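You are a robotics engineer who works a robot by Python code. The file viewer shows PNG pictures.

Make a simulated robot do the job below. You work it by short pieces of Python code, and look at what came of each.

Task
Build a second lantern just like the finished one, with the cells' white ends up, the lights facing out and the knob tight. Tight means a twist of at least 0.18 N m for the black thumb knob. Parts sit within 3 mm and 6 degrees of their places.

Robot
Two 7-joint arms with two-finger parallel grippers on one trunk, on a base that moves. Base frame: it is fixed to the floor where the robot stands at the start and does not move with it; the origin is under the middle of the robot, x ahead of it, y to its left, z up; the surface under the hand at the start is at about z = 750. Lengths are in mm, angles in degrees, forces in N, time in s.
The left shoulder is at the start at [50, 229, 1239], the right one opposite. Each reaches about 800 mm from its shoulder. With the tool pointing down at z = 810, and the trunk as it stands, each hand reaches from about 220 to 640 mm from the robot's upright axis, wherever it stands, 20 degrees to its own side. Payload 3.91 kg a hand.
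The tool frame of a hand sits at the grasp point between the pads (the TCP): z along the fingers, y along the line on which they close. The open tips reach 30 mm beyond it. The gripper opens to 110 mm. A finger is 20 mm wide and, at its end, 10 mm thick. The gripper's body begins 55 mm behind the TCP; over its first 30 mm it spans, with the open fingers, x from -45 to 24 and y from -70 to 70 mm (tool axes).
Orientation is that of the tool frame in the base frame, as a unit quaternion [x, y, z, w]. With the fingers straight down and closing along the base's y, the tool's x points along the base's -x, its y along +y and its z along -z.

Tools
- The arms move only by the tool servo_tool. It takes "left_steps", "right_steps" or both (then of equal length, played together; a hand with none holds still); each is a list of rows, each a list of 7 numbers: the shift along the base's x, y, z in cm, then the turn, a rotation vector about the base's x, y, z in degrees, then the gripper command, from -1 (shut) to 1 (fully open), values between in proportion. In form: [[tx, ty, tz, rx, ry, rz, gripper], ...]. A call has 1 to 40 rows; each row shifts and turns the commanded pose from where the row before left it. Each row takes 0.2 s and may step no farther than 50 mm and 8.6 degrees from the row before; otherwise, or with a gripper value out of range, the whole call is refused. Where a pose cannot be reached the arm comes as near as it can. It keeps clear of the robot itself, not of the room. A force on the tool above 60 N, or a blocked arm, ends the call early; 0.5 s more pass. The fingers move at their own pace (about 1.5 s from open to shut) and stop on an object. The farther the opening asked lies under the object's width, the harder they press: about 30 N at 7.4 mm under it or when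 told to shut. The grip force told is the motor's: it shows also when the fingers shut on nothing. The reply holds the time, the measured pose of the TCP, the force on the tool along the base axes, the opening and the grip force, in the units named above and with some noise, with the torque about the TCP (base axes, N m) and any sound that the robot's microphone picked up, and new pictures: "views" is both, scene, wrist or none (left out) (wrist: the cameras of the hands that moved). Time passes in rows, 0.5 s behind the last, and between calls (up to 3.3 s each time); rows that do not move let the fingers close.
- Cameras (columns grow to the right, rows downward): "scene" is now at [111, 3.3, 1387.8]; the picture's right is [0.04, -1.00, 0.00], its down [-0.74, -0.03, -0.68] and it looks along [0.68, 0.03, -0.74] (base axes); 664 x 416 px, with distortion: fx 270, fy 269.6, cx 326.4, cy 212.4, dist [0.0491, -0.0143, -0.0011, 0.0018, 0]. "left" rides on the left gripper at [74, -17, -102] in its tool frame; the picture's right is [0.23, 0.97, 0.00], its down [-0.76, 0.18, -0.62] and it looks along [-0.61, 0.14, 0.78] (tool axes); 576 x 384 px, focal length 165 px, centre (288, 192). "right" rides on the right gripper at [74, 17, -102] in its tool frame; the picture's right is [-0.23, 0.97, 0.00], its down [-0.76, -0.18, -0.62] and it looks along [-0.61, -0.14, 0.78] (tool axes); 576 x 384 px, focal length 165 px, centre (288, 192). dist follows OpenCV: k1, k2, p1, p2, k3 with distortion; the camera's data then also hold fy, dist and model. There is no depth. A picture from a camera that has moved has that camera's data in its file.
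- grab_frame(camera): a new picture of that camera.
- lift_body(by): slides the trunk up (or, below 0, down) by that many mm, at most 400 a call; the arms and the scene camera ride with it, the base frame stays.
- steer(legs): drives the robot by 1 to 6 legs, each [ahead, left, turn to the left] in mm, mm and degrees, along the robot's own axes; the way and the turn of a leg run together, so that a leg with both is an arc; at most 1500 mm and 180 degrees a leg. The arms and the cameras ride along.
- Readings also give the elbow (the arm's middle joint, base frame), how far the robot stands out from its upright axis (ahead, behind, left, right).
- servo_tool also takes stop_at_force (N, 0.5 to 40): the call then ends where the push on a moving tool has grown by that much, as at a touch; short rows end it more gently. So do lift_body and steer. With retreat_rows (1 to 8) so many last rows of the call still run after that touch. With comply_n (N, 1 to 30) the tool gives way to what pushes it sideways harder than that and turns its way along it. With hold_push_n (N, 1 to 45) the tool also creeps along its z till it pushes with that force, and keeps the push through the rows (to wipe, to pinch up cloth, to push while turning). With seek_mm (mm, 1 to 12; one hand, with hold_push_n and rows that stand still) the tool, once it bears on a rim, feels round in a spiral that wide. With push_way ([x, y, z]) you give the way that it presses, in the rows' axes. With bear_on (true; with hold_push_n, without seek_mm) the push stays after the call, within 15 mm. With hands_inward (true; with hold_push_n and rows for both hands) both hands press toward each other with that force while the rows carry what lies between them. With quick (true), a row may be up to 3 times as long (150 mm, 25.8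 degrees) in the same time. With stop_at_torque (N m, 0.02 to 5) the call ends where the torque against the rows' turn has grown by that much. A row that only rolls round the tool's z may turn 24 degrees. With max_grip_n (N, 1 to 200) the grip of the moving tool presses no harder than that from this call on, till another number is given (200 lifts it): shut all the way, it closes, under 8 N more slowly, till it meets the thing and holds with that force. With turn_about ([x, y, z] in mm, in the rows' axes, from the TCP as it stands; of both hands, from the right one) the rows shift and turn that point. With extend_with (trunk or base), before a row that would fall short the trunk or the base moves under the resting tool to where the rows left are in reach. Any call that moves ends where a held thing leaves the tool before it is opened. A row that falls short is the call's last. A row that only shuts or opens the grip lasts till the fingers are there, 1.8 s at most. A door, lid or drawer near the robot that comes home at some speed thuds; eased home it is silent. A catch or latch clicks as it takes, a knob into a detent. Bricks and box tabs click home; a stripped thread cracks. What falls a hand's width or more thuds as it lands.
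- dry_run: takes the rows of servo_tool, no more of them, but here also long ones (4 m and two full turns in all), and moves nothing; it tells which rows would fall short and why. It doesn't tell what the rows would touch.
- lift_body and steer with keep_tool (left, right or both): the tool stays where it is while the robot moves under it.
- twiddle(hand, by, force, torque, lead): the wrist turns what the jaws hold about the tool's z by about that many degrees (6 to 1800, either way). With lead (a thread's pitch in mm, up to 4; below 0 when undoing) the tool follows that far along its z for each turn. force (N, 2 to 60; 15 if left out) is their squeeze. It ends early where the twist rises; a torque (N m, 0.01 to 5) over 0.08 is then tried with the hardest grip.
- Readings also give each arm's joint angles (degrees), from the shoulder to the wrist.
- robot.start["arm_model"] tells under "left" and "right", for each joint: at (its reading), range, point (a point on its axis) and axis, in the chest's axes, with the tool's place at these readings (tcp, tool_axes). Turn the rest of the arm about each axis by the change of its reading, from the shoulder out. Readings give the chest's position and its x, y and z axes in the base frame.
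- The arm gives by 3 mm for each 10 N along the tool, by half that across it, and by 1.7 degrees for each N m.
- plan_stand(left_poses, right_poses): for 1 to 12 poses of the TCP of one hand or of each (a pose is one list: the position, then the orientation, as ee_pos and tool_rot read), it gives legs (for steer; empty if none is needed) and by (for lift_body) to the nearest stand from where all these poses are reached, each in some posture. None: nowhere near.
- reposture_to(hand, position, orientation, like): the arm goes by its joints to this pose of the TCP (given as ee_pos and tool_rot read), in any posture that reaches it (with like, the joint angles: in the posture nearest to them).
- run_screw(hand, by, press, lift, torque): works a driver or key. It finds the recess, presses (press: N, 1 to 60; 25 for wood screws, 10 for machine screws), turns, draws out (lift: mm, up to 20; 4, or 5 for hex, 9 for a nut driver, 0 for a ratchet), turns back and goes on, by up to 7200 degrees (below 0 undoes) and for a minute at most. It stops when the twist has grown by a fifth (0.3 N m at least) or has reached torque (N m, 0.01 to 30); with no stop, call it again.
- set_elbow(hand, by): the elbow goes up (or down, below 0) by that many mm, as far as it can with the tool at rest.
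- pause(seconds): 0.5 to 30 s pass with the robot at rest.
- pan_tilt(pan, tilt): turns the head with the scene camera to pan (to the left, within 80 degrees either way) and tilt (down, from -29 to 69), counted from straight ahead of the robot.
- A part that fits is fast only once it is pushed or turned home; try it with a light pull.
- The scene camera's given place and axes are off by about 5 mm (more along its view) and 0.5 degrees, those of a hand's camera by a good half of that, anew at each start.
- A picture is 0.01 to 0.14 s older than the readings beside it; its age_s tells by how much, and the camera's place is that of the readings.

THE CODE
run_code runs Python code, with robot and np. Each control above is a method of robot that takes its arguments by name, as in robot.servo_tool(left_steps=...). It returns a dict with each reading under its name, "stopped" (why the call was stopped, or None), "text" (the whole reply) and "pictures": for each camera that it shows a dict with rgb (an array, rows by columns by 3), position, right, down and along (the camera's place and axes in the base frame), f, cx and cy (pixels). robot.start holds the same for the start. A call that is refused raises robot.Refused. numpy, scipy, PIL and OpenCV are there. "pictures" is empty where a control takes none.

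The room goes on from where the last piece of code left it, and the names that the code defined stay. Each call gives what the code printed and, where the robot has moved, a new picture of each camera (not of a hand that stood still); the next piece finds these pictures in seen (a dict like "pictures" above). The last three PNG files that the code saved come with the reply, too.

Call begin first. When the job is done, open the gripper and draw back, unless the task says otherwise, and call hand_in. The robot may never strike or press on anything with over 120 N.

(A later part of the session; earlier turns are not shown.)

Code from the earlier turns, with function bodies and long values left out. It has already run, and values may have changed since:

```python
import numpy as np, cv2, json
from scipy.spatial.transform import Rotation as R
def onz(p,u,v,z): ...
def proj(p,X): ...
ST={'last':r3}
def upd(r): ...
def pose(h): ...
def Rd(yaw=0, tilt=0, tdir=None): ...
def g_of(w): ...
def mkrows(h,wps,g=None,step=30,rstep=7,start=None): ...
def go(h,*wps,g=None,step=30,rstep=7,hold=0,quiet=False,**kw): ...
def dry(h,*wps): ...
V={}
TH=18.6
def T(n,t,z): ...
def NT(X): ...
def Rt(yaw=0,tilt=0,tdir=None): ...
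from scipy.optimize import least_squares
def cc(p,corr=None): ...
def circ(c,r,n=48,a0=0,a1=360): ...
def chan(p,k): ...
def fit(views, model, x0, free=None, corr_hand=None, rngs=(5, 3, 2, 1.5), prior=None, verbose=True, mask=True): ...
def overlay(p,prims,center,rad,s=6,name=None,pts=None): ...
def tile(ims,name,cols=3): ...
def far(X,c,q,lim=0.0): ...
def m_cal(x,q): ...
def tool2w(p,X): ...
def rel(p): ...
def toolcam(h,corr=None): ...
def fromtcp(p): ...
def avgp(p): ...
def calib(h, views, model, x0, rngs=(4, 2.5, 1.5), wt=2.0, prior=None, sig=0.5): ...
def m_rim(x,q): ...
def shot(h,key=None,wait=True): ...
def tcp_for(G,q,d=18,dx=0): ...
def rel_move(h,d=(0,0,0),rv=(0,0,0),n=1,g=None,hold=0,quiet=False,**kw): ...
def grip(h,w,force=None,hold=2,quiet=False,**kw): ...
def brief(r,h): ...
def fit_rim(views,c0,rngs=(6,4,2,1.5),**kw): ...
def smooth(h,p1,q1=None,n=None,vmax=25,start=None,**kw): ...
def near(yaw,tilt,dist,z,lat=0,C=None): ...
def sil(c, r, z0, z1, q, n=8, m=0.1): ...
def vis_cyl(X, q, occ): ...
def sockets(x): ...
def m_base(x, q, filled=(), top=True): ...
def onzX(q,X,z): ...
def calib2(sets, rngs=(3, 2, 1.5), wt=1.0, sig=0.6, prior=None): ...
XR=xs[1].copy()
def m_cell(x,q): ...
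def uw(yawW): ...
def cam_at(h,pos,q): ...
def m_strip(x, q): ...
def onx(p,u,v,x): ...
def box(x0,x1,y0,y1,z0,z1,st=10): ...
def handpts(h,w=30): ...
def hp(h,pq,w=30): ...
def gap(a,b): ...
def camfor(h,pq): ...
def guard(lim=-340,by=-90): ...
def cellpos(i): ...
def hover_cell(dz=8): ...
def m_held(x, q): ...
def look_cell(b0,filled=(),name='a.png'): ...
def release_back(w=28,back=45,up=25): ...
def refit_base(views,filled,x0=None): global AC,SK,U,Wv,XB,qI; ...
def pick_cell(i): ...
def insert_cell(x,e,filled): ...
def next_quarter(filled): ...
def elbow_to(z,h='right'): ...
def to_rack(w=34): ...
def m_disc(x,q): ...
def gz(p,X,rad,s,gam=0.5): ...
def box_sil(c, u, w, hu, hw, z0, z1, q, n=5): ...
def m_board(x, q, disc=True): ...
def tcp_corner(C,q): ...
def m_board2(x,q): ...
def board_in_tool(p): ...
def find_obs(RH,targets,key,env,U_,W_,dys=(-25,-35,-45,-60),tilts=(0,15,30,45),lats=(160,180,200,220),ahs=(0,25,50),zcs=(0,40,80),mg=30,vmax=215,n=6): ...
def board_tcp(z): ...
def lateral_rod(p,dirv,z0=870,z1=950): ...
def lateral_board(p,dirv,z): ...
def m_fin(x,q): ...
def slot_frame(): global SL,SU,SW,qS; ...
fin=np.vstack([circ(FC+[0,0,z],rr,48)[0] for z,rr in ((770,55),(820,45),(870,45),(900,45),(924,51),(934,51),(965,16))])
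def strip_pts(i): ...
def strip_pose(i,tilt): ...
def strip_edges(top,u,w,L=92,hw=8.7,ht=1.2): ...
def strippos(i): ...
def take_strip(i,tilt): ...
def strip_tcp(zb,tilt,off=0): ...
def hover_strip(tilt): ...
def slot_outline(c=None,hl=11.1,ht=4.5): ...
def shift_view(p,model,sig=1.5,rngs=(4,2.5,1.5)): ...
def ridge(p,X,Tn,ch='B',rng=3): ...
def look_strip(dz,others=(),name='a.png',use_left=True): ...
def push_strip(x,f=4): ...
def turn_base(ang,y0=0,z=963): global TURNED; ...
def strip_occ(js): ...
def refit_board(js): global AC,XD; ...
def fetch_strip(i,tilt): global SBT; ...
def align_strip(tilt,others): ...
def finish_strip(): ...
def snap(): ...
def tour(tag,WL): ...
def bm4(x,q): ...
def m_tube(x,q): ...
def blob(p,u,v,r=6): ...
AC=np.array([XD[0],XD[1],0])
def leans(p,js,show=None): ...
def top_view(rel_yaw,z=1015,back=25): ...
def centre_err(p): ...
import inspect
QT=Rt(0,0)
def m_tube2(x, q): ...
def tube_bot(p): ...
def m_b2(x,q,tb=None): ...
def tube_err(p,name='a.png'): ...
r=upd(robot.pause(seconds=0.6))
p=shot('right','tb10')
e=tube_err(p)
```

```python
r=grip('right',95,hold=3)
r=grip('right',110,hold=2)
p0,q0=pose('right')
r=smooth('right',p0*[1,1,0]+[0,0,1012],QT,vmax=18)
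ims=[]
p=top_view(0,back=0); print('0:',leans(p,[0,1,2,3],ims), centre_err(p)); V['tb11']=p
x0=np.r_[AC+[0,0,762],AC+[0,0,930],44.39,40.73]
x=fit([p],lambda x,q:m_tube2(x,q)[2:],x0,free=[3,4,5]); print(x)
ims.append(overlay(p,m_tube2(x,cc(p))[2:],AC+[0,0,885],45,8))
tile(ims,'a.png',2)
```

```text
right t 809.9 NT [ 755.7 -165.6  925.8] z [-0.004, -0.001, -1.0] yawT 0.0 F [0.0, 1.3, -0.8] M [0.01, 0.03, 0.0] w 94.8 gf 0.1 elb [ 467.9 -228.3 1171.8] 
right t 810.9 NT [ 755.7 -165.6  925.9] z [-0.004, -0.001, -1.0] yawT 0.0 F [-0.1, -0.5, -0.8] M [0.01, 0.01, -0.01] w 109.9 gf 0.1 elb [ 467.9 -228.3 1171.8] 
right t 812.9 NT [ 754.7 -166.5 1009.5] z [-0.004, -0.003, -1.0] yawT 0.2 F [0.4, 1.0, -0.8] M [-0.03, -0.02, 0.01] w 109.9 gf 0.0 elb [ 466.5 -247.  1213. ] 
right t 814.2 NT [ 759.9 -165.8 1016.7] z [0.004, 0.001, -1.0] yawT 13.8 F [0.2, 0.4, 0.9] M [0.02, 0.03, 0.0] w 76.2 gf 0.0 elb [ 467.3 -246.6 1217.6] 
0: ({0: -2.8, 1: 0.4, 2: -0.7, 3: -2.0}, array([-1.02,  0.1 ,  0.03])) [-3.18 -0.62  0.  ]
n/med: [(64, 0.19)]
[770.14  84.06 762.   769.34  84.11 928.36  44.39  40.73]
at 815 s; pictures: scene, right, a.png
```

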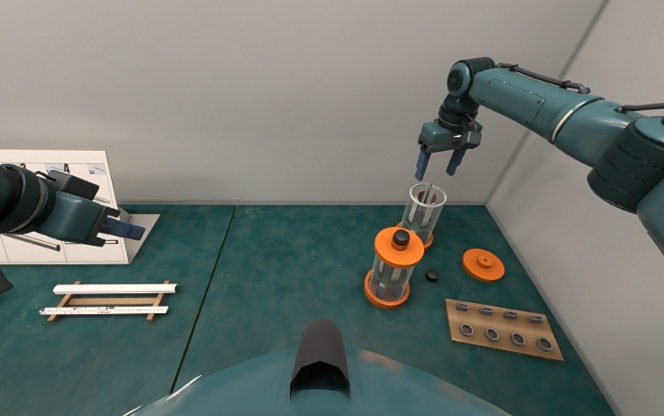

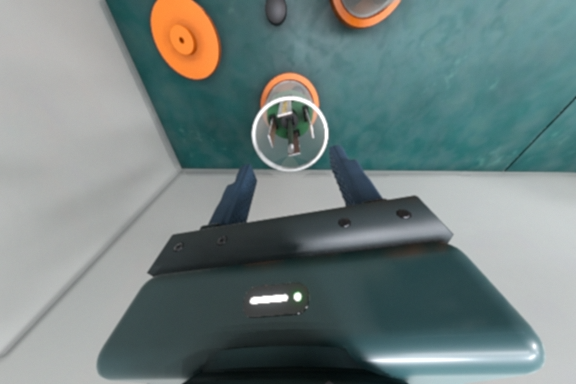

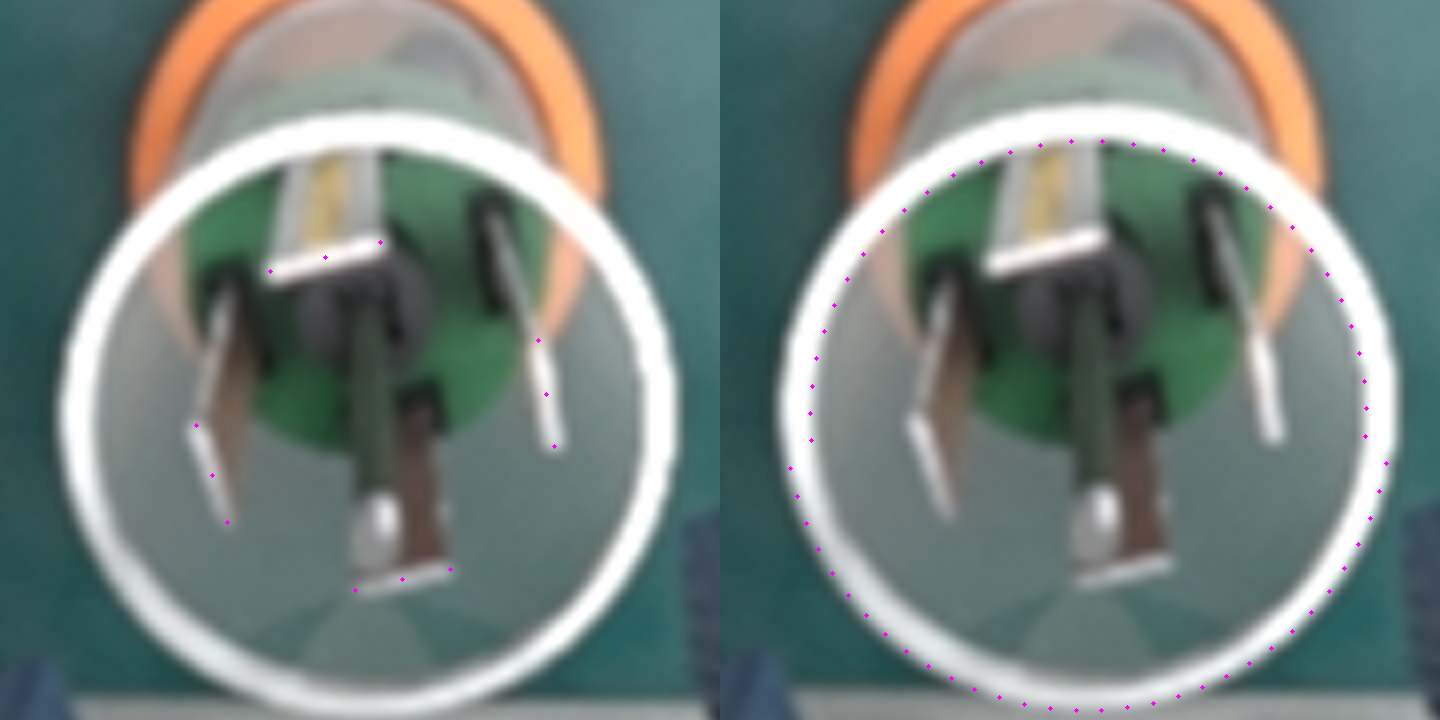

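```python
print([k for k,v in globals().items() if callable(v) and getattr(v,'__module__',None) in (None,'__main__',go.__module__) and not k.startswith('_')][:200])
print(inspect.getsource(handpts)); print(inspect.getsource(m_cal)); print(XR); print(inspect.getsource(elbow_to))
CC=np.array([734.3,-104.1,0])
def cylpts(c,r,z0,z1):
    return np.vstack([circ([c[0],c[1],z],r,36)[0] for z in np.linspace(z0,z1,max(2,int((z1-z0)/8)))])
newl=np.vstack([cylpts(AC,55,750,774),cylpts(AC,45,774,930),cylpts(AC,3,930,962)])
for yaw in [0,-30,-45,-60,-90]:
    P=hp('right',(CC+[0,0,792],Rt(yaw,0)),60); N=np.array([NT(a) for a in P])
    print(yaw,'min t',N[:,1].min().round(),'new',round(gap(newl,P)),'fin',round(gap(fin,P)), 'at AC fin',round(gap(fin,hp('right',(AC+[0,0,966],Rt(yaw,0)),40))))
dry('right',(CC+[0,0,1015],Rt(-60,0)),(CC+[0,0,792],Rt(-60,0)))
```

```text
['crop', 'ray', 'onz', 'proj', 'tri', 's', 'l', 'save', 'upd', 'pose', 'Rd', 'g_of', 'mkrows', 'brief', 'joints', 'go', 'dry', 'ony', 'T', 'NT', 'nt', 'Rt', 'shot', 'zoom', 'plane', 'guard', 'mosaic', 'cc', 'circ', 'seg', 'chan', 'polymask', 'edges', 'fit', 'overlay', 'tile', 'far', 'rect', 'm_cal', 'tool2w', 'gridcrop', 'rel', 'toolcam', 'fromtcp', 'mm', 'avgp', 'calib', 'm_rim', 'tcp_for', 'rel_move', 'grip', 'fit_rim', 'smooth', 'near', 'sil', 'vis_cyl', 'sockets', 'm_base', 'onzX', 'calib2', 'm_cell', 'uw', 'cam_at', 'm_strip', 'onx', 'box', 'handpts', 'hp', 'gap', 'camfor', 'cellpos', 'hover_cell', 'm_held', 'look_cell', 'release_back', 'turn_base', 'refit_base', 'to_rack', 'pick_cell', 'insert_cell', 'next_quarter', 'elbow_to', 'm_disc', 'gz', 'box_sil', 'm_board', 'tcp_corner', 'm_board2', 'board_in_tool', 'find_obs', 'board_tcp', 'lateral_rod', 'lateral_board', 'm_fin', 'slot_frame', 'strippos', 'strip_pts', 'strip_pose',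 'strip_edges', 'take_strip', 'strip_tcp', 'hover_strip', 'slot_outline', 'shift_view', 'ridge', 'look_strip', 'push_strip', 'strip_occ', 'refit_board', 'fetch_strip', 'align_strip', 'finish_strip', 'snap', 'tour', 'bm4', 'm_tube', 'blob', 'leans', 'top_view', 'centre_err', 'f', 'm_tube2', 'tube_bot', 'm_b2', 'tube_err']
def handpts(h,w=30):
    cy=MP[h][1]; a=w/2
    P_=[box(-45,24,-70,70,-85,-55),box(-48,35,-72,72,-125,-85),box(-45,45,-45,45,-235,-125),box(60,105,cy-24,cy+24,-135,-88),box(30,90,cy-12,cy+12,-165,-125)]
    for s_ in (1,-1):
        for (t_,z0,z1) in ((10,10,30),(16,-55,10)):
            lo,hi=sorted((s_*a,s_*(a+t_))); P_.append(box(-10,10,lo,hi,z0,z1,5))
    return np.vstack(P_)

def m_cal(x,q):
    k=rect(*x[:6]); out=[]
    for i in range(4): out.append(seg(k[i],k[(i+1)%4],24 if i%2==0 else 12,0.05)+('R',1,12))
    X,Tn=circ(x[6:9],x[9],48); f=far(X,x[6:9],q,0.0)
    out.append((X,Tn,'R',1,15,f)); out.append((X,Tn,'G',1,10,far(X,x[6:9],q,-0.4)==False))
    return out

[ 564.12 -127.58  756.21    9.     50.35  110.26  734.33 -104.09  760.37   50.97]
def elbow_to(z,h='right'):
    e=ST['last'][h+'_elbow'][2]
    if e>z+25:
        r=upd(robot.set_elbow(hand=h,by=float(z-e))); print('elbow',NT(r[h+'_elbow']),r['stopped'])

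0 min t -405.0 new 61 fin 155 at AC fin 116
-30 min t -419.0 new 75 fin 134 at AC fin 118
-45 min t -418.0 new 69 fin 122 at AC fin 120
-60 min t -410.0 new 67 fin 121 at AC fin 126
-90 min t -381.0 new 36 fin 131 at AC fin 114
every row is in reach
at 815 s; pictures: scene
```

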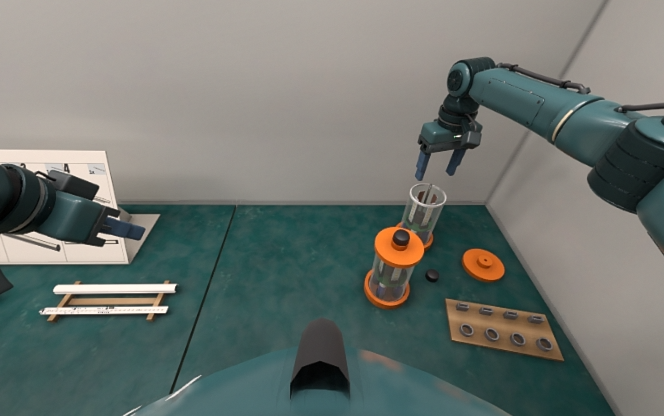

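```python
L=ST['last']; print([k for k in L.keys() if 'chest' in k])
def fk(qd,h='right',dz=0):
    am=robot.start['arm_model'][h]; L=ST['last']
    Rc=np.array(L['chest axes']).T; pc=np.array(L['chest position'])+[0,0,dz]
    Rr=R.identity(); t=np.zeros(3); pts=[]
    for i in range(7):
        a=np.array(am['axis'][i]); p_=np.array(am['point'][i]); pts.append(pc+Rc@(Rr.apply(p_)+t))
        Ri=R.from_rotvec(a/np.linalg.norm(a)*np.radians(qd[i]-am['at'][i])); ti=p_-Ri.apply(p_)
        t=Rr.apply(ti)+t; Rr=Rr*Ri
    P=pc+Rc@(Rr.apply(np.array(am['tcp']))+t); Q=R.from_matrix(Rc)*Rr*R.from_matrix(np.array(am['tool_axes']).T)
    return P,Q,np.array(pts)
qj=np.array(L['right_joint angles']); P,Q,pts=fk(qj); print(P,pose('right')[0],pts[3],L['right_elbow'])
def ik(P1,Q1,q0,ez=None,dz=0,h='right'):
    rg=np.array(robot.start['arm_model'][h]['range'])
    def res(q):
        P,Q,pts=fk(q,h,dz); o=list(P-P1)+list(np.degrees((Q*Q1.inv()).as_rotvec())*3)
        if ez is not None: o.append((pts[3][2]-ez)*0.05)
        return np.r_[o,(q-q0)*1e-3]
    s=least_squares(res,np.clip(q0,rg[:,0]+1,rg[:,1]-1),bounds=(rg[:,0],rg[:,1]))
    P,Q,pts=fk(s.x,h,dz); return s.x,np.linalg.norm(P-P1),NT(pts[3])
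for z in (792,900,1010):
    for ez in (950,1000,1050,1150,1250,1300,1350):
        q,e,el=ik(CC+[0,0,z],Rt(0,0),qj,ez); print(z,ez,q.round(),round(e,1),el.round())
```

```text
['chest position', 'chest axes']
[ 772.41   85.25 1016.18] [ 772.3   84.8 1014.9] [ 521.48  -81.99 1217.64] [521.0, -82.7, 1216.3]
792 950 [ 40.  15.  17.  45.   0. -88. -22.] 0.2 [ 386. -219. 1014.]
792 1000 [ 41.  15.  17.  45.   0. -88. -22.] 0.0 [ 386. -220. 1014.]
792 1050 [ 44.  34. -35.  45.  48. -79.  -4.] 0.0 [ 372. -299. 1050.]
792 1150 [  74.   40. -118.   45.  110.  -55.    1.] 0.0 [ 414. -320. 1150.]
792 1250 [  83.   34. -147.   45.  138.  -46.   -6.] 0.2 [ 437. -297. 1178.]
792 1300 [  83.   34. -147.   45.  138.  -46.   -6.] 0.4 [ 437. -297. 1179.]
792 1350 [  83.   34. -147.   45.  138.  -46.   -5.] 0.6 [ 437. -298. 1179.]
900 950 [  42.   15.   16.   63.    0. -107.  -22.] 0.2 [ 392. -222. 1021.]
900 1000 [  42.   15.   16.   63.    0. -107.  -22.] 0.0 [ 392. -222. 1021.]
900 1050 [  42.   35.  -17.   63.   37. -101.   -3.] 0.0 [ 366. -305. 1050.]
900 1150 [ 67.  52. -76.  63.  79. -79.  10.] 0.0 [ 370. -365. 1150.]
900 1250 [  99.   44. -141.   63.  121.  -56.    6.] 0.0 [ 408. -341. 1250.]
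900 1300 [ 102.   42. -147.   63.  126.  -53.    4.] 0.1 [ 414. -333. 1259.]
900 1350 [ 102.   42. -147.   63.  126.  -53.    4.] 0.2 [ 414. -333. 1259.]
1010 950 [  51.   37.  -16.   69.   40. -115.   -1.] 0.3 [ 384. -318. 1086.]
1010 1000 [  51.   37.  -16.   69.   40. -115.   -0.] 0.2 [ 384. -318. 1086.]
1010 1050 [  51.   37.  -16.   69.   40. -115.   -0.] 0.1 [ 384. -318. 1087.]
1010 1150 [  64.   51.  -51.   69.   68. -101.   10.] 0.0 [ 368. -367. 1150.]
1010 1250 [  99.   55. -110.   69.   99.  -80.   12.] 0.0 [ 370. -377. 1250.]
1010 1300 [ 114.   49. -139.   69.  117.  -69.    9.] 0.0 [ 380. -358. 1300.]
1010 1350 [ 117.   46. -147.   69.  123.  -65.    7.] 0.0 [ 386. -348. 1316.]
at 815 s; pictures: none, as the robot has not moved
```

```python
for z in (860,940,1020):
    print(z,[ (ik(T(630,-250,z),Rt(0,0),qj,ez)[2].round()) for ez in (1000,1100,1180,1250)], round(gap(newl,hp('right',(T(630,-250,z),Rt(0,0)),60))), round(gap(fin,hp('right',(T(630,-250,z),Rt(0,0)),60))))
r=go('right',(T(740,-190,1025),Rt(0,0)),g=g_of(60),step=25)
r=upd(robot.set_elbow(hand='right',by=-70)); brief(r,'right'); print(r['right_joint angles'])
r=go('right',(T(680,-220,1020),Rt(0,0)),step=25); print(r['right_joint angles'])
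```

```text
860 [array([ 335., -275., 1000.]), array([ 353., -356., 1100.]), array([ 383., -362., 1180.]), array([ 419., -328., 1250.])] 38 69
940 [array([ 353., -282., 1018.]), array([ 351., -358., 1100.]), array([ 363., -379., 1180.]), array([ 381., -368., 1250.])] 75 94
1020 [array([ 368., -339., 1092.]), array([ 367., -345., 1100.]), array([ 361., -380., 1180.]), array([ 363., -382., 1250.])] 100 117
right t 815.6 NT [ 741.2 -191.7 1027.4] z [0.002, -0.002, -1.0] yawT 0.0 F [-0.2, 0.3, 0.4] M [0.04, -0.03, -0.02] w 60.1 gf 0.1 elb [ 453.6 -278.7 1221.9] 
right t 817.0 NT [ 740.9 -191.5 1027.1] z [0.0, 0.0, -1.0] yawT 0.0 F [1.0, 1.0, 0.0] M [0.0, -0.01, 0.0] w 60.1 gf 0.0 elb [ 455.4 -261.2 1156.6] 
[73.5, 26.8, -51.9, 52.3, 59.0, -103.5, 16.6]
right t 818.0 NT [ 679.1 -217.8 1020.9] z [0.004, 0.001, -1.0] yawT 0.3 F [0.8, 0.1, 0.4] M [0.05, -0.01, 0.01] w 60.1 gf 0.0 elb [ 405.6 -321.8 1136.1] 
[65.6, 40.5, -50.6, 75.2, 65.3, -106.0, 24.6]
at 818 s; pictures: scene, right
```

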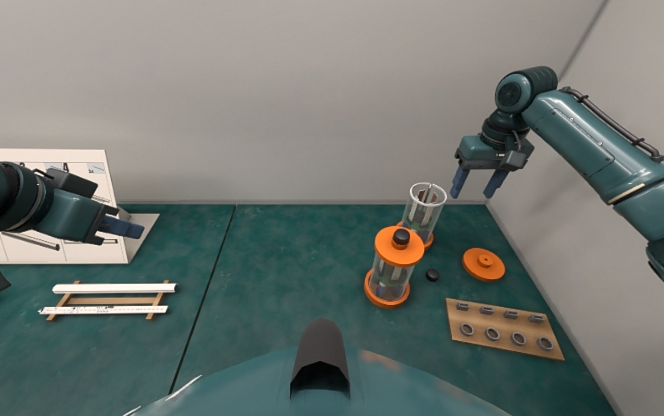

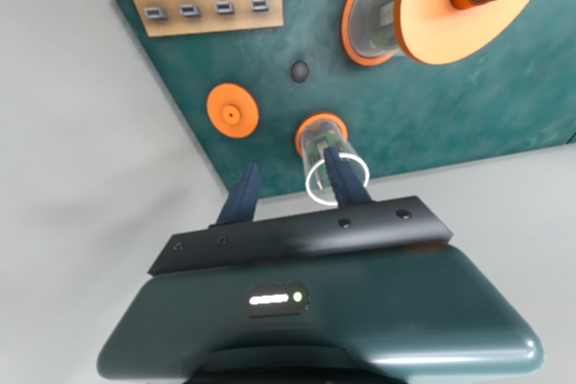

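```python
def eldown(by=-60):
    r=upd(robot.set_elbow(hand='right',by=by)); print('elbow',NT(r['right_elbow']).round(),r['right_joint angles'],r['stopped']); return r
eldown(-50)
for wp in [T(680,-255,990),T(675,-285,950),T(668,-310,905)]:
    print('gap',round(gap(newl,hp('right',(wp,Rt(0,0)),60))))
    r=go('right',(wp,Rt(0,0)),step=20); 
    if r['stopped'] or NT(r['right_elbow'])[1]<-350: print('halt'); break
    if NT(r['right_elbow'])[1]<-300: eldown(-40)
p=shot('right','cp0')
```

```text
elbow [ 409. -298. 1101.] [58.2, 34.2, -34.7, 75.1, 52.5, -113.5, 19.6] None
gap 49
right t 819.8 NT [ 680.  -254.1  987.4] z [0.002, 0.0, -1.0] yawT -0.4 F [0.0, 0.3, -0.7] M [0.01, -0.01, -0.03] w 60.1 gf 0.0 elb [ 393.4 -319.4 1107.2] 
elbow [ 400. -289. 1075.] [51.4, 31.4, -22.9, 71.4, 41.1, -113.2, 9.6] None
gap 58
right t 821.8 NT [ 674.4 -285.8  949.6] z [-0.002, -0.0, -1.0] yawT 0.3 F [-0.3, 0.3, -0.3] M [-0.03, 0.02, 0.0] w 60.1 gf 0.0 elb [ 383.1 -303.3 1067.7] 
elbow [ 400. -239. 1033.] [44.8, 19.5, 1.4, 68.5, 14.1, -114.7, -9.2] None
gap 51
right t 824.0 NT [ 667.9 -311.9  904.1] z [-0.002, -0.002, -1.0] yawT -0.3 F [0.4, -1.0, 0.4] M [0.04, -0.01, 0.01] w 60.1 gf 0.2 elb [ 383.5 -247.7 1022.5]
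at 825 s; pictures: scene, right
```

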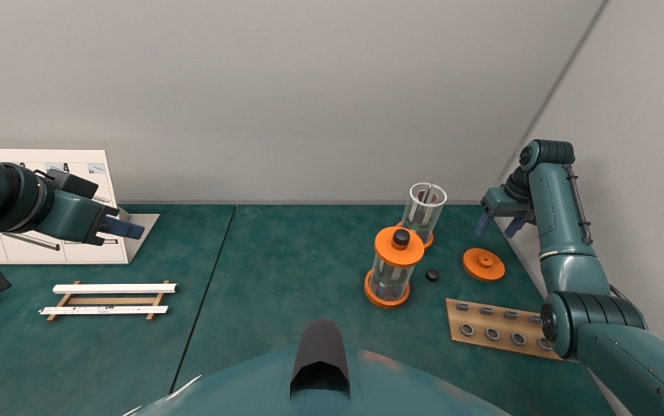

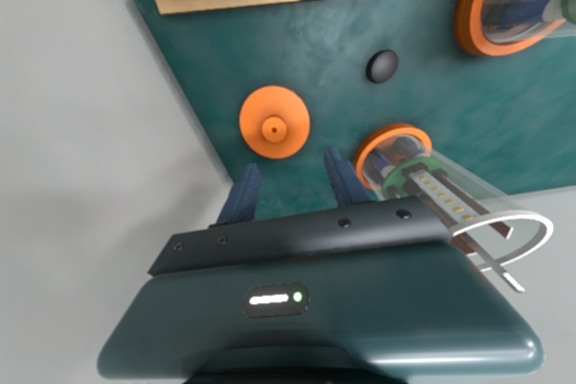

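```python
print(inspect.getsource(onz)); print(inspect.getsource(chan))
q=cc(p)
for uv in [(135,5),(180,97),(228,198)]: print(NT(onz(q,uv,750)) if True else 0)
def m_cap(x,q):
    # cx,cy,ztop,R,zboss,rboss,rhole,zbot
    c=np.array([x[0],x[1],x[2]]); out=[]
    X,Tn=circ(c,x[3],60); f_=far(X,c,q,0.0); out.append((X,Tn,'R',1,15,f_))
    cb=np.array([x[0],x[1],x[7]]); X,Tn=circ(cb,x[3],60); out.append((X,Tn,'RG',1,10,~far(X,cb,q,-0.4)))
    c2=np.array([x[0],x[1],x[4]]); X,Tn=circ(c2,x[5],24); out.append((X,Tn,'G',1,4))
    X,Tn=circ(c2,x[6],12); out.append((X,Tn,'R',-1,15))
    return out
XC=np.array([734.3,-104.1,760.4,51,776,15,3.6,750.5])
x=fit([p],m_cap,XC,free=[0,1,4,5,6],rngs=(3,2,1.5)); print(x)
overlay(p,m_cap(x,q),CC+[0,0,765],45,10,'a.png');
```

```text
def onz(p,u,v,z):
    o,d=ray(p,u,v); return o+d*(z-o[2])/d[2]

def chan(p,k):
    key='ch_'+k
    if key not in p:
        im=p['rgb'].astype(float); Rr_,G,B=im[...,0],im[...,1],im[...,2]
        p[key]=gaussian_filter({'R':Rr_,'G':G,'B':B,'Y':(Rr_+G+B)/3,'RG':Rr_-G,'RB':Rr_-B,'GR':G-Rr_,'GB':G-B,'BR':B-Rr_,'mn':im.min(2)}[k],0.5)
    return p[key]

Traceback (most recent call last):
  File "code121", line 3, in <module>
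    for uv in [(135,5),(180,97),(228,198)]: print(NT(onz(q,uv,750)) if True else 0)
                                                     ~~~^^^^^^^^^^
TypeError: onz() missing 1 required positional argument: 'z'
at 825 s; pictures: none, as the robot has not moved
```

```python
q=cc(p)
for uv in [(135,5),(180,97),(228,198)]: print(NT(onz(q,*uv,750)))
def m_cap(x,q):
    # cx,cy,ztop,R,zboss,rboss,rhole,zbot
    c=np.array([x[0],x[1],x[2]]); out=[]
    X,Tn=circ(c,x[3],60); f_=far(X,c,q,0.0); out.append((X,Tn,'R',1,15,f_))
    cb=np.array([x[0],x[1],x[7]]); X,Tn=circ(cb,x[3],60); out.append((X,Tn,'RG',1,10,~far(X,cb,q,-0.4)))
    c2=np.array([x[0],x[1],x[4]]); X,Tn=circ(c2,x[5],24); out.append((X,Tn,'G',1,4))
    X,Tn=circ(c2,x[6],12); out.append((X,Tn,'R',-1,15))
    return out
XC=np.array([734.3,-104.1,760.4,51,776,15,3.6,750.5])
x=fit([p],m_cap,XC,free=[0,1,4,5,6],rngs=(3,2,1.5)); print(x)
overlay(p,m_cap(x,q),CC+[0,0,765],45,10,'a.png');
```

```text
[ 510.8 -442.8  750. ]
[ 596.9 -450.4  750. ]
[ 780.7 -469.4  750. ]
n/med: [(88, 0.09)]
[ 734.38 -104.53  760.4    51.    774.52   17.      3.11  750.5 ]
at 825 s; pictures: a.png
```

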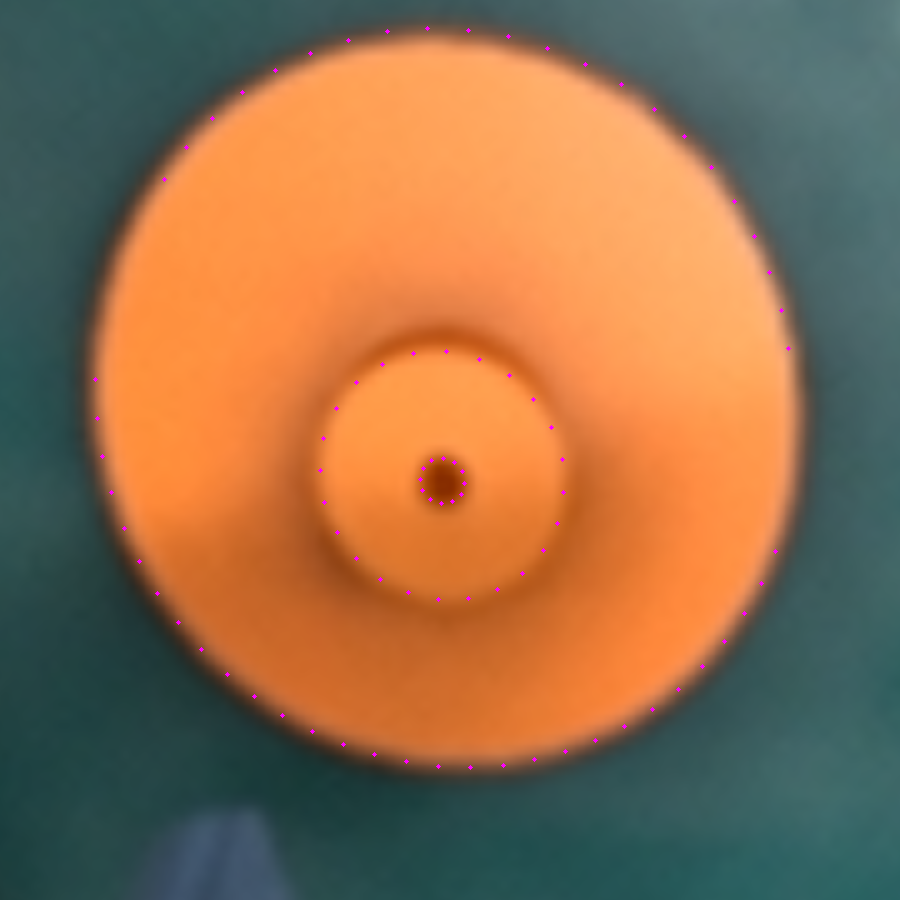

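```python
XC=x.copy(); CC=np.array([XC[0],XC[1],0])
r=go('right',(CC+[0,0,860],QT),g=g_of(54),step=20)
r=smooth('right',CC+[0,0,815],QT,vmax=14); r=rel_move('right',hold=1,quiet=True)
p=shot('right','cp1'); x=fit([p],m_cap,XC,free=[0,1,2,4,5,6],rngs=(3,2,1.5)); print(x,p['tp'])
overlay(p,m_cap(x,cc(p)),CC+[0,0,765],70,6,'a.png');
```

```text
right t 825.5 NT [ 663.5 -333.4  860.6] z [0.002, 0.0, -1.0] yawT 0.2 F [0.4, -0.2, -0.4] M [0.01, -0.01, 0.02] w 54.3 gf 0.1 elb [ 373.7 -254.1 1017.6] 
right t 827.2 NT [ 663.6 -332.3  815.8] z [0.004, -0.001, -1.0] yawT 0.3 F [0.4, 0.0, 0.4] M [-0.01, 0.0, -0.02] w 54.3 gf 0.0 elb [ 370.8 -246.9 1014.4] 
n/med: [(74, 0.13)]
[ 735.12 -103.36  760.77   51.    775.08   17.19    3.3   750.5 ] [ 734.8 -103.4  815.8]
at 828 s; pictures: scene, right, a.png
```

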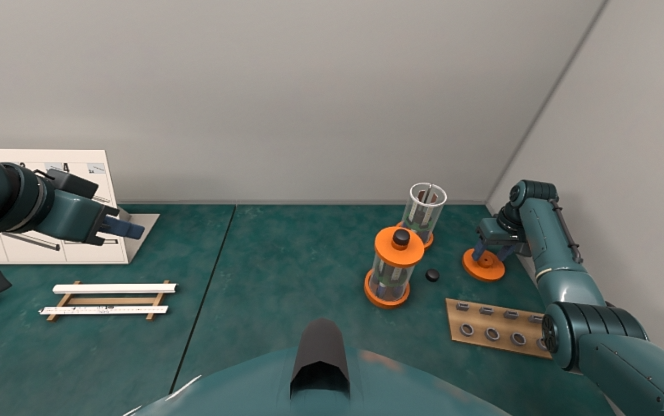

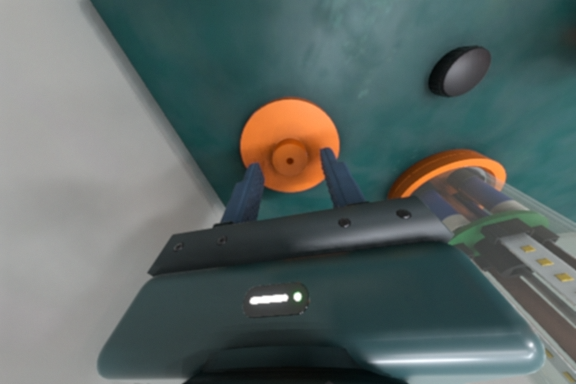

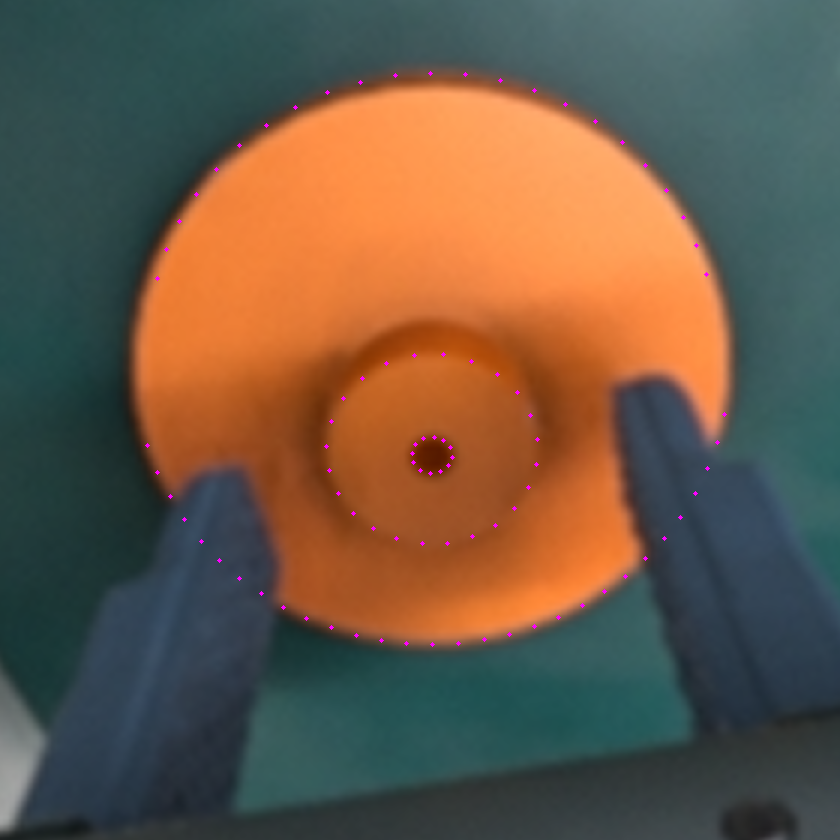

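```python
XC=x.copy()
r=rel_move('right',np.r_[x[:2]-p['tp'][:2],792.8-p['tp'][2]],n=6,hold=1,g=g_of(48),stop_at_force=3)
p=shot('right','cp2'); x=fit([p],m_cap,XC,free=[0,1,2,4],rngs=(3,2,1.5)); print(x,p['tp'],np.degrees((pose('right')[1]*QT.inv()).as_rotvec()))
overlay(p,m_cap(x,cc(p)),CC+[0,0,765],70,6,'a.png');
```

```text
right t 829.7 NT [ 664.2 -331.7  793.1] z [0.004, -0.001, -1.0] yawT 0.3 F [-0.1, -0.3, 0.0] M [0.02, 0.04, 0.03] w 48.1 gf 0.1 elb [ 374.3 -244.4 1013.8] 
n/med: [(66, 0.11)]
[ 734.94 -103.5   760.1    51.    774.96   17.19    3.3   750.5 ] [ 735.3 -102.3  793.1] [-0.08 -0.24  0.16]
at 830 s; pictures: scene, right, a.png
```

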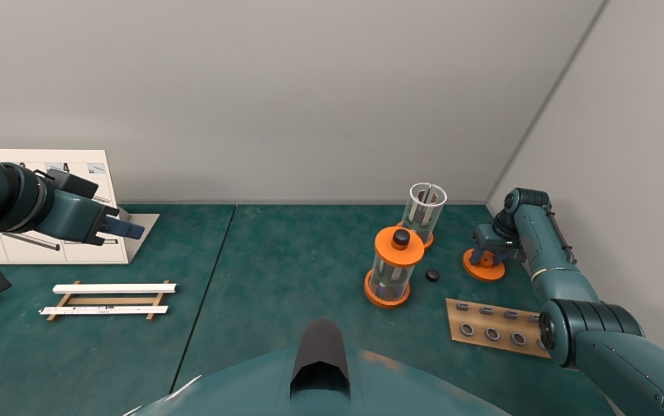

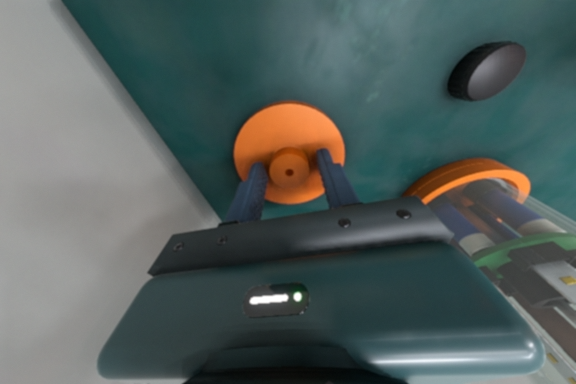

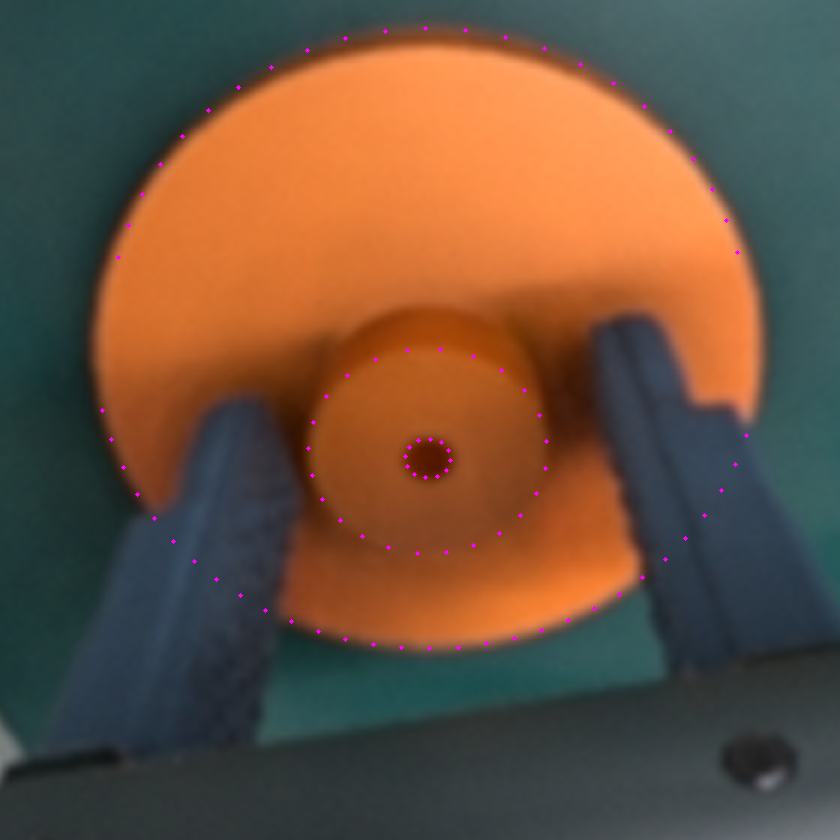

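```python
r=rel_move('right',[-0.3,-0.8,-0.8],n=1,hold=1,g=g_of(40),quiet=True)
r=grip('right',0,force=25,hold=6)
pgc,qgc=pose('right')
p=shot('right','cp3'); x=fit([p],m_cap,XC,free=[0,1,2,4],rngs=(3,2,1.5)); print(x,p['tp'])
def cap_in_tool(p,x):
    P,Q=p['tp'],R.from_quat(p['tq']) if not isinstance(p['tq'],R) else p['tq']
    return Q.inv().apply(np.array([x[0],x[1],x[4]])-P), Q.inv().apply(np.array([x[0],x[1],750.0])-P)
print(p.keys())
try: print(cap_in_tool(p,x))
except Exception as ex: print(ex)
r=smooth('right',pgc+[0,0,60],QT,vmax=14); r=upd(robot.pause(seconds=0.6)); brief(r,'right')
p=shot('right','cp4'); dz=p['tp']-V['cp3']['tp']; x0=x+np.r_[dz,0,dz[2],0,0,dz[2]]
x2=fit([p],m_cap,x0,free=[0,1,2,4],rngs=(3,2,1.5)); print(x2-x0)
overlay(p,m_cap(x2,cc(p)),p['tp']+[0,0,-28],70,6,'a.png');
```

```text
right t 832.5 NT [ 663.  -332.7  793. ] z [0.0, 0.0, -1.0] yawT 0.3 F [-0.3, 0.2, 4.4] M [0.13, 0.22, -0.02] w 32.5 gf 22.7 elb [ 378.4 -242.3 1015.4] 
n/med: [(58, 0.15)]
[ 734.59 -103.42  760.61   51.    775.34   17.19    3.3   750.5 ] [ 734.5 -103.8  793. ]
dict_keys(['position', 'right', 'down', 'along', 'f', 'cx', 'cy', 'age_s', 'rgb', 'tp', 'tq', 'hand', 'w', 'raw', 'avg', 'ch_R', 'ch_RG', 'ch_G'])
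(array([-0.21,  0.33, 17.66]), array([-0.21,  0.33, 43.  ]))
right t 834.7 NT [ 663.1 -333.2  852.3] z [0.0, -0.002, -1.0] yawT -0.3 F [-0.3, -0.2, -1.9] M [0.03, 0.0, 0.0] w 32.5 gf 22.7 elb [ 373.8 -251.7 1015.7] 
right t 835.3 NT [ 663.2 -333.1  852.1] z [0.0, -0.002, -1.0] yawT -0.3 F [1.4, -0.5, -0.8] M [-0.02, -0.02, 0.0] w 32.5 gf 22.5 elb [ 372.8 -251.6 1017.2] 
n/med: [(60, 0.15)]
[-0.91 -0.41 -0.4   0.   -0.01  0.    0.    0.  ]
at 836 s; pictures: scene, right, a.png
```

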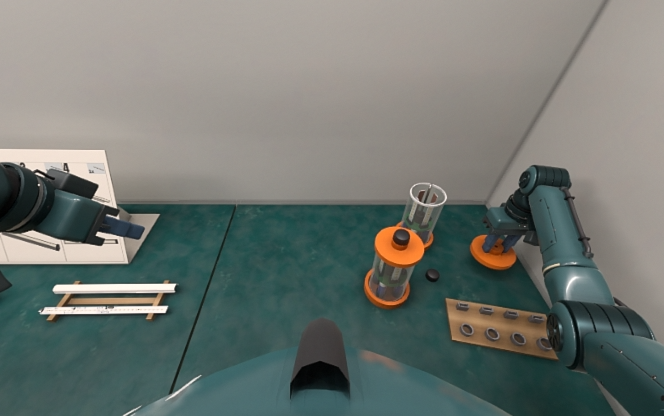

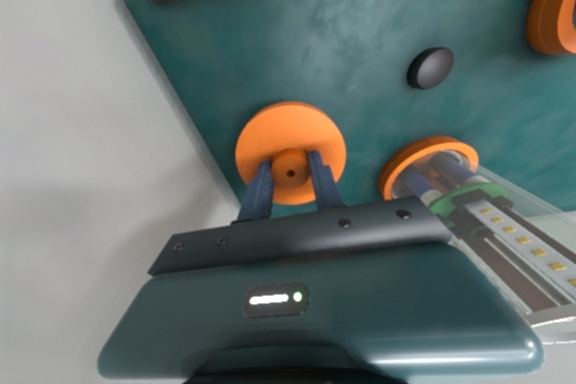

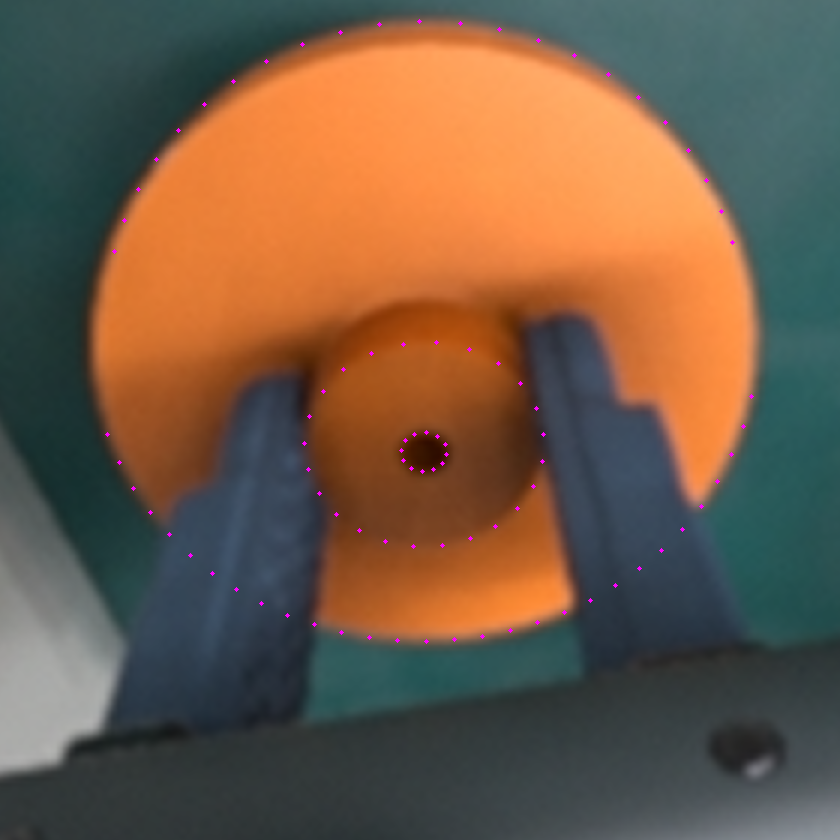

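```python
for wp in [T(668,-315,905),T(677,-290,955),T(690,-262,1005),T(715,-225,1028),AC+[0,0,1028]]:
    r=go('right',(wp,QT),step=16)
    if r['stopped'] or NT(r['right_elbow'])[1]<-350: print('halt'); break
r=rel_move('right',hold=1,quiet=True)
print(r['right_joint angles'])
```

```text
right t 837.0 NT [ 667.6 -313.8  905.4] z [-0.001, -0.004, -1.0] yawT 0.2 F [0.7, -0.9, -1.4] M [-0.01, 0.01, 0.01] w 32.5 gf 22.8 elb [ 382.6 -248.7 1022.5] 
right t 838.3 NT [ 676.7 -291.1  956.1] z [-0.003, 0.006, -1.0] yawT -0.3 F [0.4, 0.3, -0.1] M [0.06, 0.02, 0.0] w 32.5 gf 22.3 elb [ 401.9 -239.8 1042.2] 
right t 839.6 NT [ 689.1 -262.  1002.2] z [0.0, -0.002, -1.0] yawT 0.3 F [-0.2, -0.4, -0.4] M [0.0, 0.01, 0.01] w 32.5 gf 22.5 elb [ 412.7 -275.3 1076.3] 
right t 840.9 NT [ 715.3 -225.6 1028. ] z [0.002, -0.002, -1.0] yawT 0.3 F [-0.6, -0.1, -0.8] M [0.02, -0.02, 0.01] w 32.5 gf 22.6 elb [ 438.8 -248.7 1103.5] 
right t 842.4 NT [ 757.1 -165.  1029.8] z [0.0, -0.002, -1.0] yawT -0.3 F [1.0, 0.3, -1.4] M [0.0, 0.01, -0.02] w 32.5 gf 22.9 elb [ 469.8 -196.7 1140.3] 
[70.0, 13.5, -26.6, 44.2, 31.2, -108.7, 8.6]
at 843 s; pictures: scene, right
```

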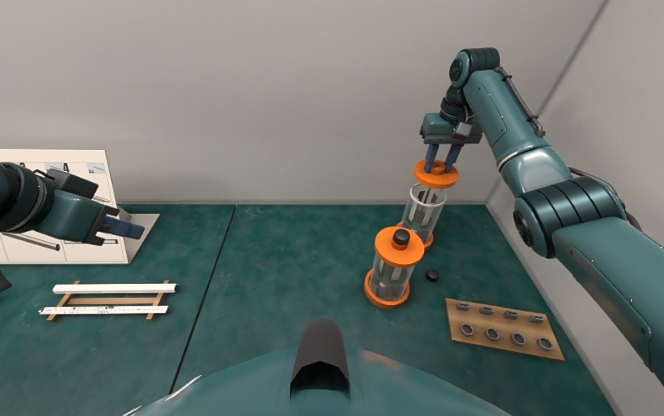

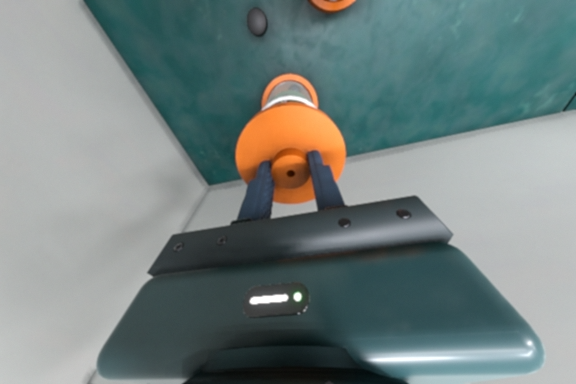

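```python
Un,Wt=uw(TH)
RH=np.vstack([hp('right',(AC+[0,0,z],QT),33) for z in (968,1000,1030)]+[cylpts(AC,51,925,1000)])
env=np.vstack([fin,newl])
key=AC+[0,0,965]
targets=[AC+[0,0,935],AC+[0,0,985]+Un*51,AC+[0,0,985]-Un*51,AC+[0,0,1000]]
best=find_obs(RH,targets,key,env,Un,Wt,dys=(-25,-35,-45,-55,-65),tilts=(45,60,75,90),lats=(130,150,170,190),ahs=(-60,-30,0),zcs=(-30,-15,0,20),mg=35,n=12)
```

```text
at 843 s; pictures: none, as the robot has not moved
```

```python
targets=[AC+[0,0,940],AC+[0,0,975]+Un*51,AC+[0,0,975]-Un*51]
best=find_obs(RH,targets,key,env,Un,Wt,dys=(-35,-45,-55,-65,-80),tilts=(45,60,75,90,100),lats=(150,170,190,220),ahs=(-60,-30,0),zcs=(-40,-20,0,20),mg=30,n=14)
```

```text
(1.7, -55, 75, 220, 0, 20, 49, [[128.0, 18.0], [199.0, 89.0], [31.0, 43.0]])
(1.65, -45, 75, 220, -30, 0, 58, [[117.0, 45.0], [187.0, 107.0], [17.0, 73.0]])
(1.65, -55, 90, 190, 0, -40, 34, [[129.0, 42.0], [210.0, 103.0], [45.0, 89.0]])
(1.64, -45, 90, 190, -30, -40, 38, [[122.0, 40.0], [202.0, 99.0], [35.0, 92.0]])
(1.63, -35, 75, 190, -60, -20, 32, [[120.0, 73.0], [188.0, 127.0], [14.0, 113.0]])
(1.6, -35, 90, 170, -60, -40, 30, [[126.0, 43.0], [202.0, 100.0], [36.0, 103.0]])
(1.59, -35, 90, 190, -60, -40, 40, [[112.0, 37.0], [190.0, 94.0], [27.0, 92.0]])
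(1.57, -35, 90, 220, -60, -40, 57, [[95.0, 29.0], [174.0, 85.0], [14.0, 78.0]])
(1.56, -55, 75, 220, 0, 0, 50, [[132.0, 50.0], [199.0, 109.0], [42.0, 78.0]])
(1.55, -45, 60, 220, -30, 20, 41, [[128.0, 85.0], [186.0, 139.0], [23.0, 101.0]])
(1.53, -45, 75, 220, -30, -20, 58, [[121.0, 74.0], [188.0, 125.0], [29.0, 107.0]])
(1.53, -45, 90, 220, -30, -40, 64, [[113.0, 34.0], [190.0, 90.0], [35.0, 79.0]])
(1.51, -45, 60, 220, -30, 0, 42, [[127.0, 109.0], [184.0, 156.0], [24.0, 131.0]])
(1.5, -35, 75, 190, -60, -40, 34, [[124.0, 103.0], [188.0, 146.0], [27.0, 147.0]])
at 843 s; pictures: none, as the robot has not moved
```

```python
def obs_pose(dy,tilt,lat,ah,zc,key=key): return cam_at('left',key+Wt*lat+Un*ah+[0,0,zc],Rd(TH+dy,tilt))
OP=obs_pose(-55,75,220,0,-15); print(NT(OP[0]), 'max n', max(NT(a)[0] for a in hp('left',OP,11)), gap(np.vstack([RH,env]),hp('left',OP,11)))
mid=(T(700,170,1060),Rt(-40,60))
dry('left',mid,OP)
ql=np.array(ST['last']['left_joint angles']); q_,e_,el=ik(OP[0],OP[1],ql,h='left'); print(q_.round(),e_,el)
```

```text
[839.1 -31.9 994.9] max n 872.6 53.83947300351958
left hand would fall short: row 4 (row 4: the arm is stretched; short by 9.0 mm and 1.0 degrees; the last pose is in reach with the trunk moved by -50.0 mm; with extend_with the robot looks for a place from which the rows are in reach)
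[ 71. -16. -72.   8. 151. -28. -95.] 6.945379402339565 [ 455.4  219.8 1135.3]
at 843 s; pictures: scene
```

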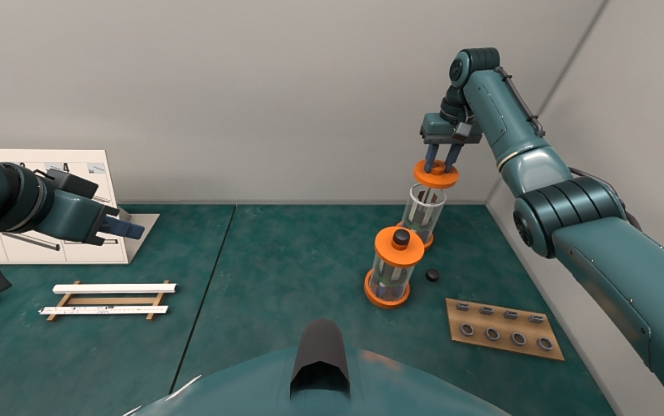

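```python
OP=obs_pose(-45,75,215,-42,-12); print(NT(OP[0]), 'max n', max(NT(a)[0] for a in hp('left',OP,11)), gap(np.vstack([RH,env]),hp('left',OP,11)), proj(camfor('left',OP),targets).round())
mid=(T(680,170,1060),Rt(-35,60))
dry('left',mid,OP)
q_,e_,el=ik(OP[0],OP[1],ql,h='left'); print(q_.round(),e_,el)
print(robot.dry_run(left_steps=mkrows('left',[mid,OP],None,200,45))['text'])
```

```text
[810.8 -21.3 997.9] max n 844.0 51.657211203378125 [[140.  69.]
 [200. 120.]
 [ 54.  99.]]
every row is in reach
[ 65.   0. -77.  46.  61.  -7.   2.] 0.00010784837462262157 [ 460.2  305.9 1098.8]
every row is in reach
at 843 s; pictures: scene
```

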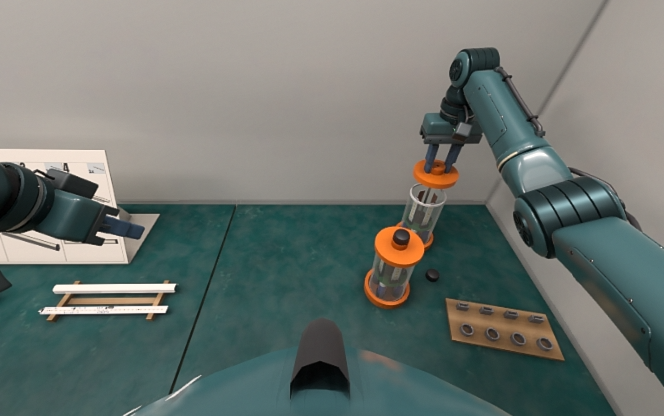

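```python
r=go('left',mid,step=30)
r=go('left',(OP[0]+Wt*50+[0,0,10],OP[1]),step=25)
r=go('left',OP,step=12,hold=2)
pl=shot('left','cl0'); pr_=shot('right','cp5')
print(r['right_ee_pos'],r['chest position'])
overlay(pl,[],AC+[0,0,970],100,5,'a.png');
```

```text
left t 845.3 NT [ 678.2  170.1 1058.9] z [0.831, -0.246, -0.5] yawT -35.1 F [-0.1, 0.4, -0.1] M [0.0, 0.0, 0.01] w 11.6 gf 0.0 elb [ 386.4  514.6 1101.9] 
left t 847.6 NT [ 813.6   28.5 1009.6] z [0.867, -0.428, -0.253] yawT -44.9 F [-0.5, -0.5, 0.3] M [0.03, 0.01, -0.01] w 11.6 gf 0.1 elb [ 466.2  356.1 1114.3] 
left t 849.0 NT [807.7 -20.6 997.6] z [0.867, -0.427, -0.256] yawT -44.8 F [-0.7, -0.3, 0.3] M [0.03, 0.0, -0.04] w 11.6 gf 0.1 elb [ 460.4  307.6 1101.5] 
[770.1, 85.0, 1029.8] [89.8, 132.5, 1228.0]
at 850 s; pictures: scene, left, a.png
```

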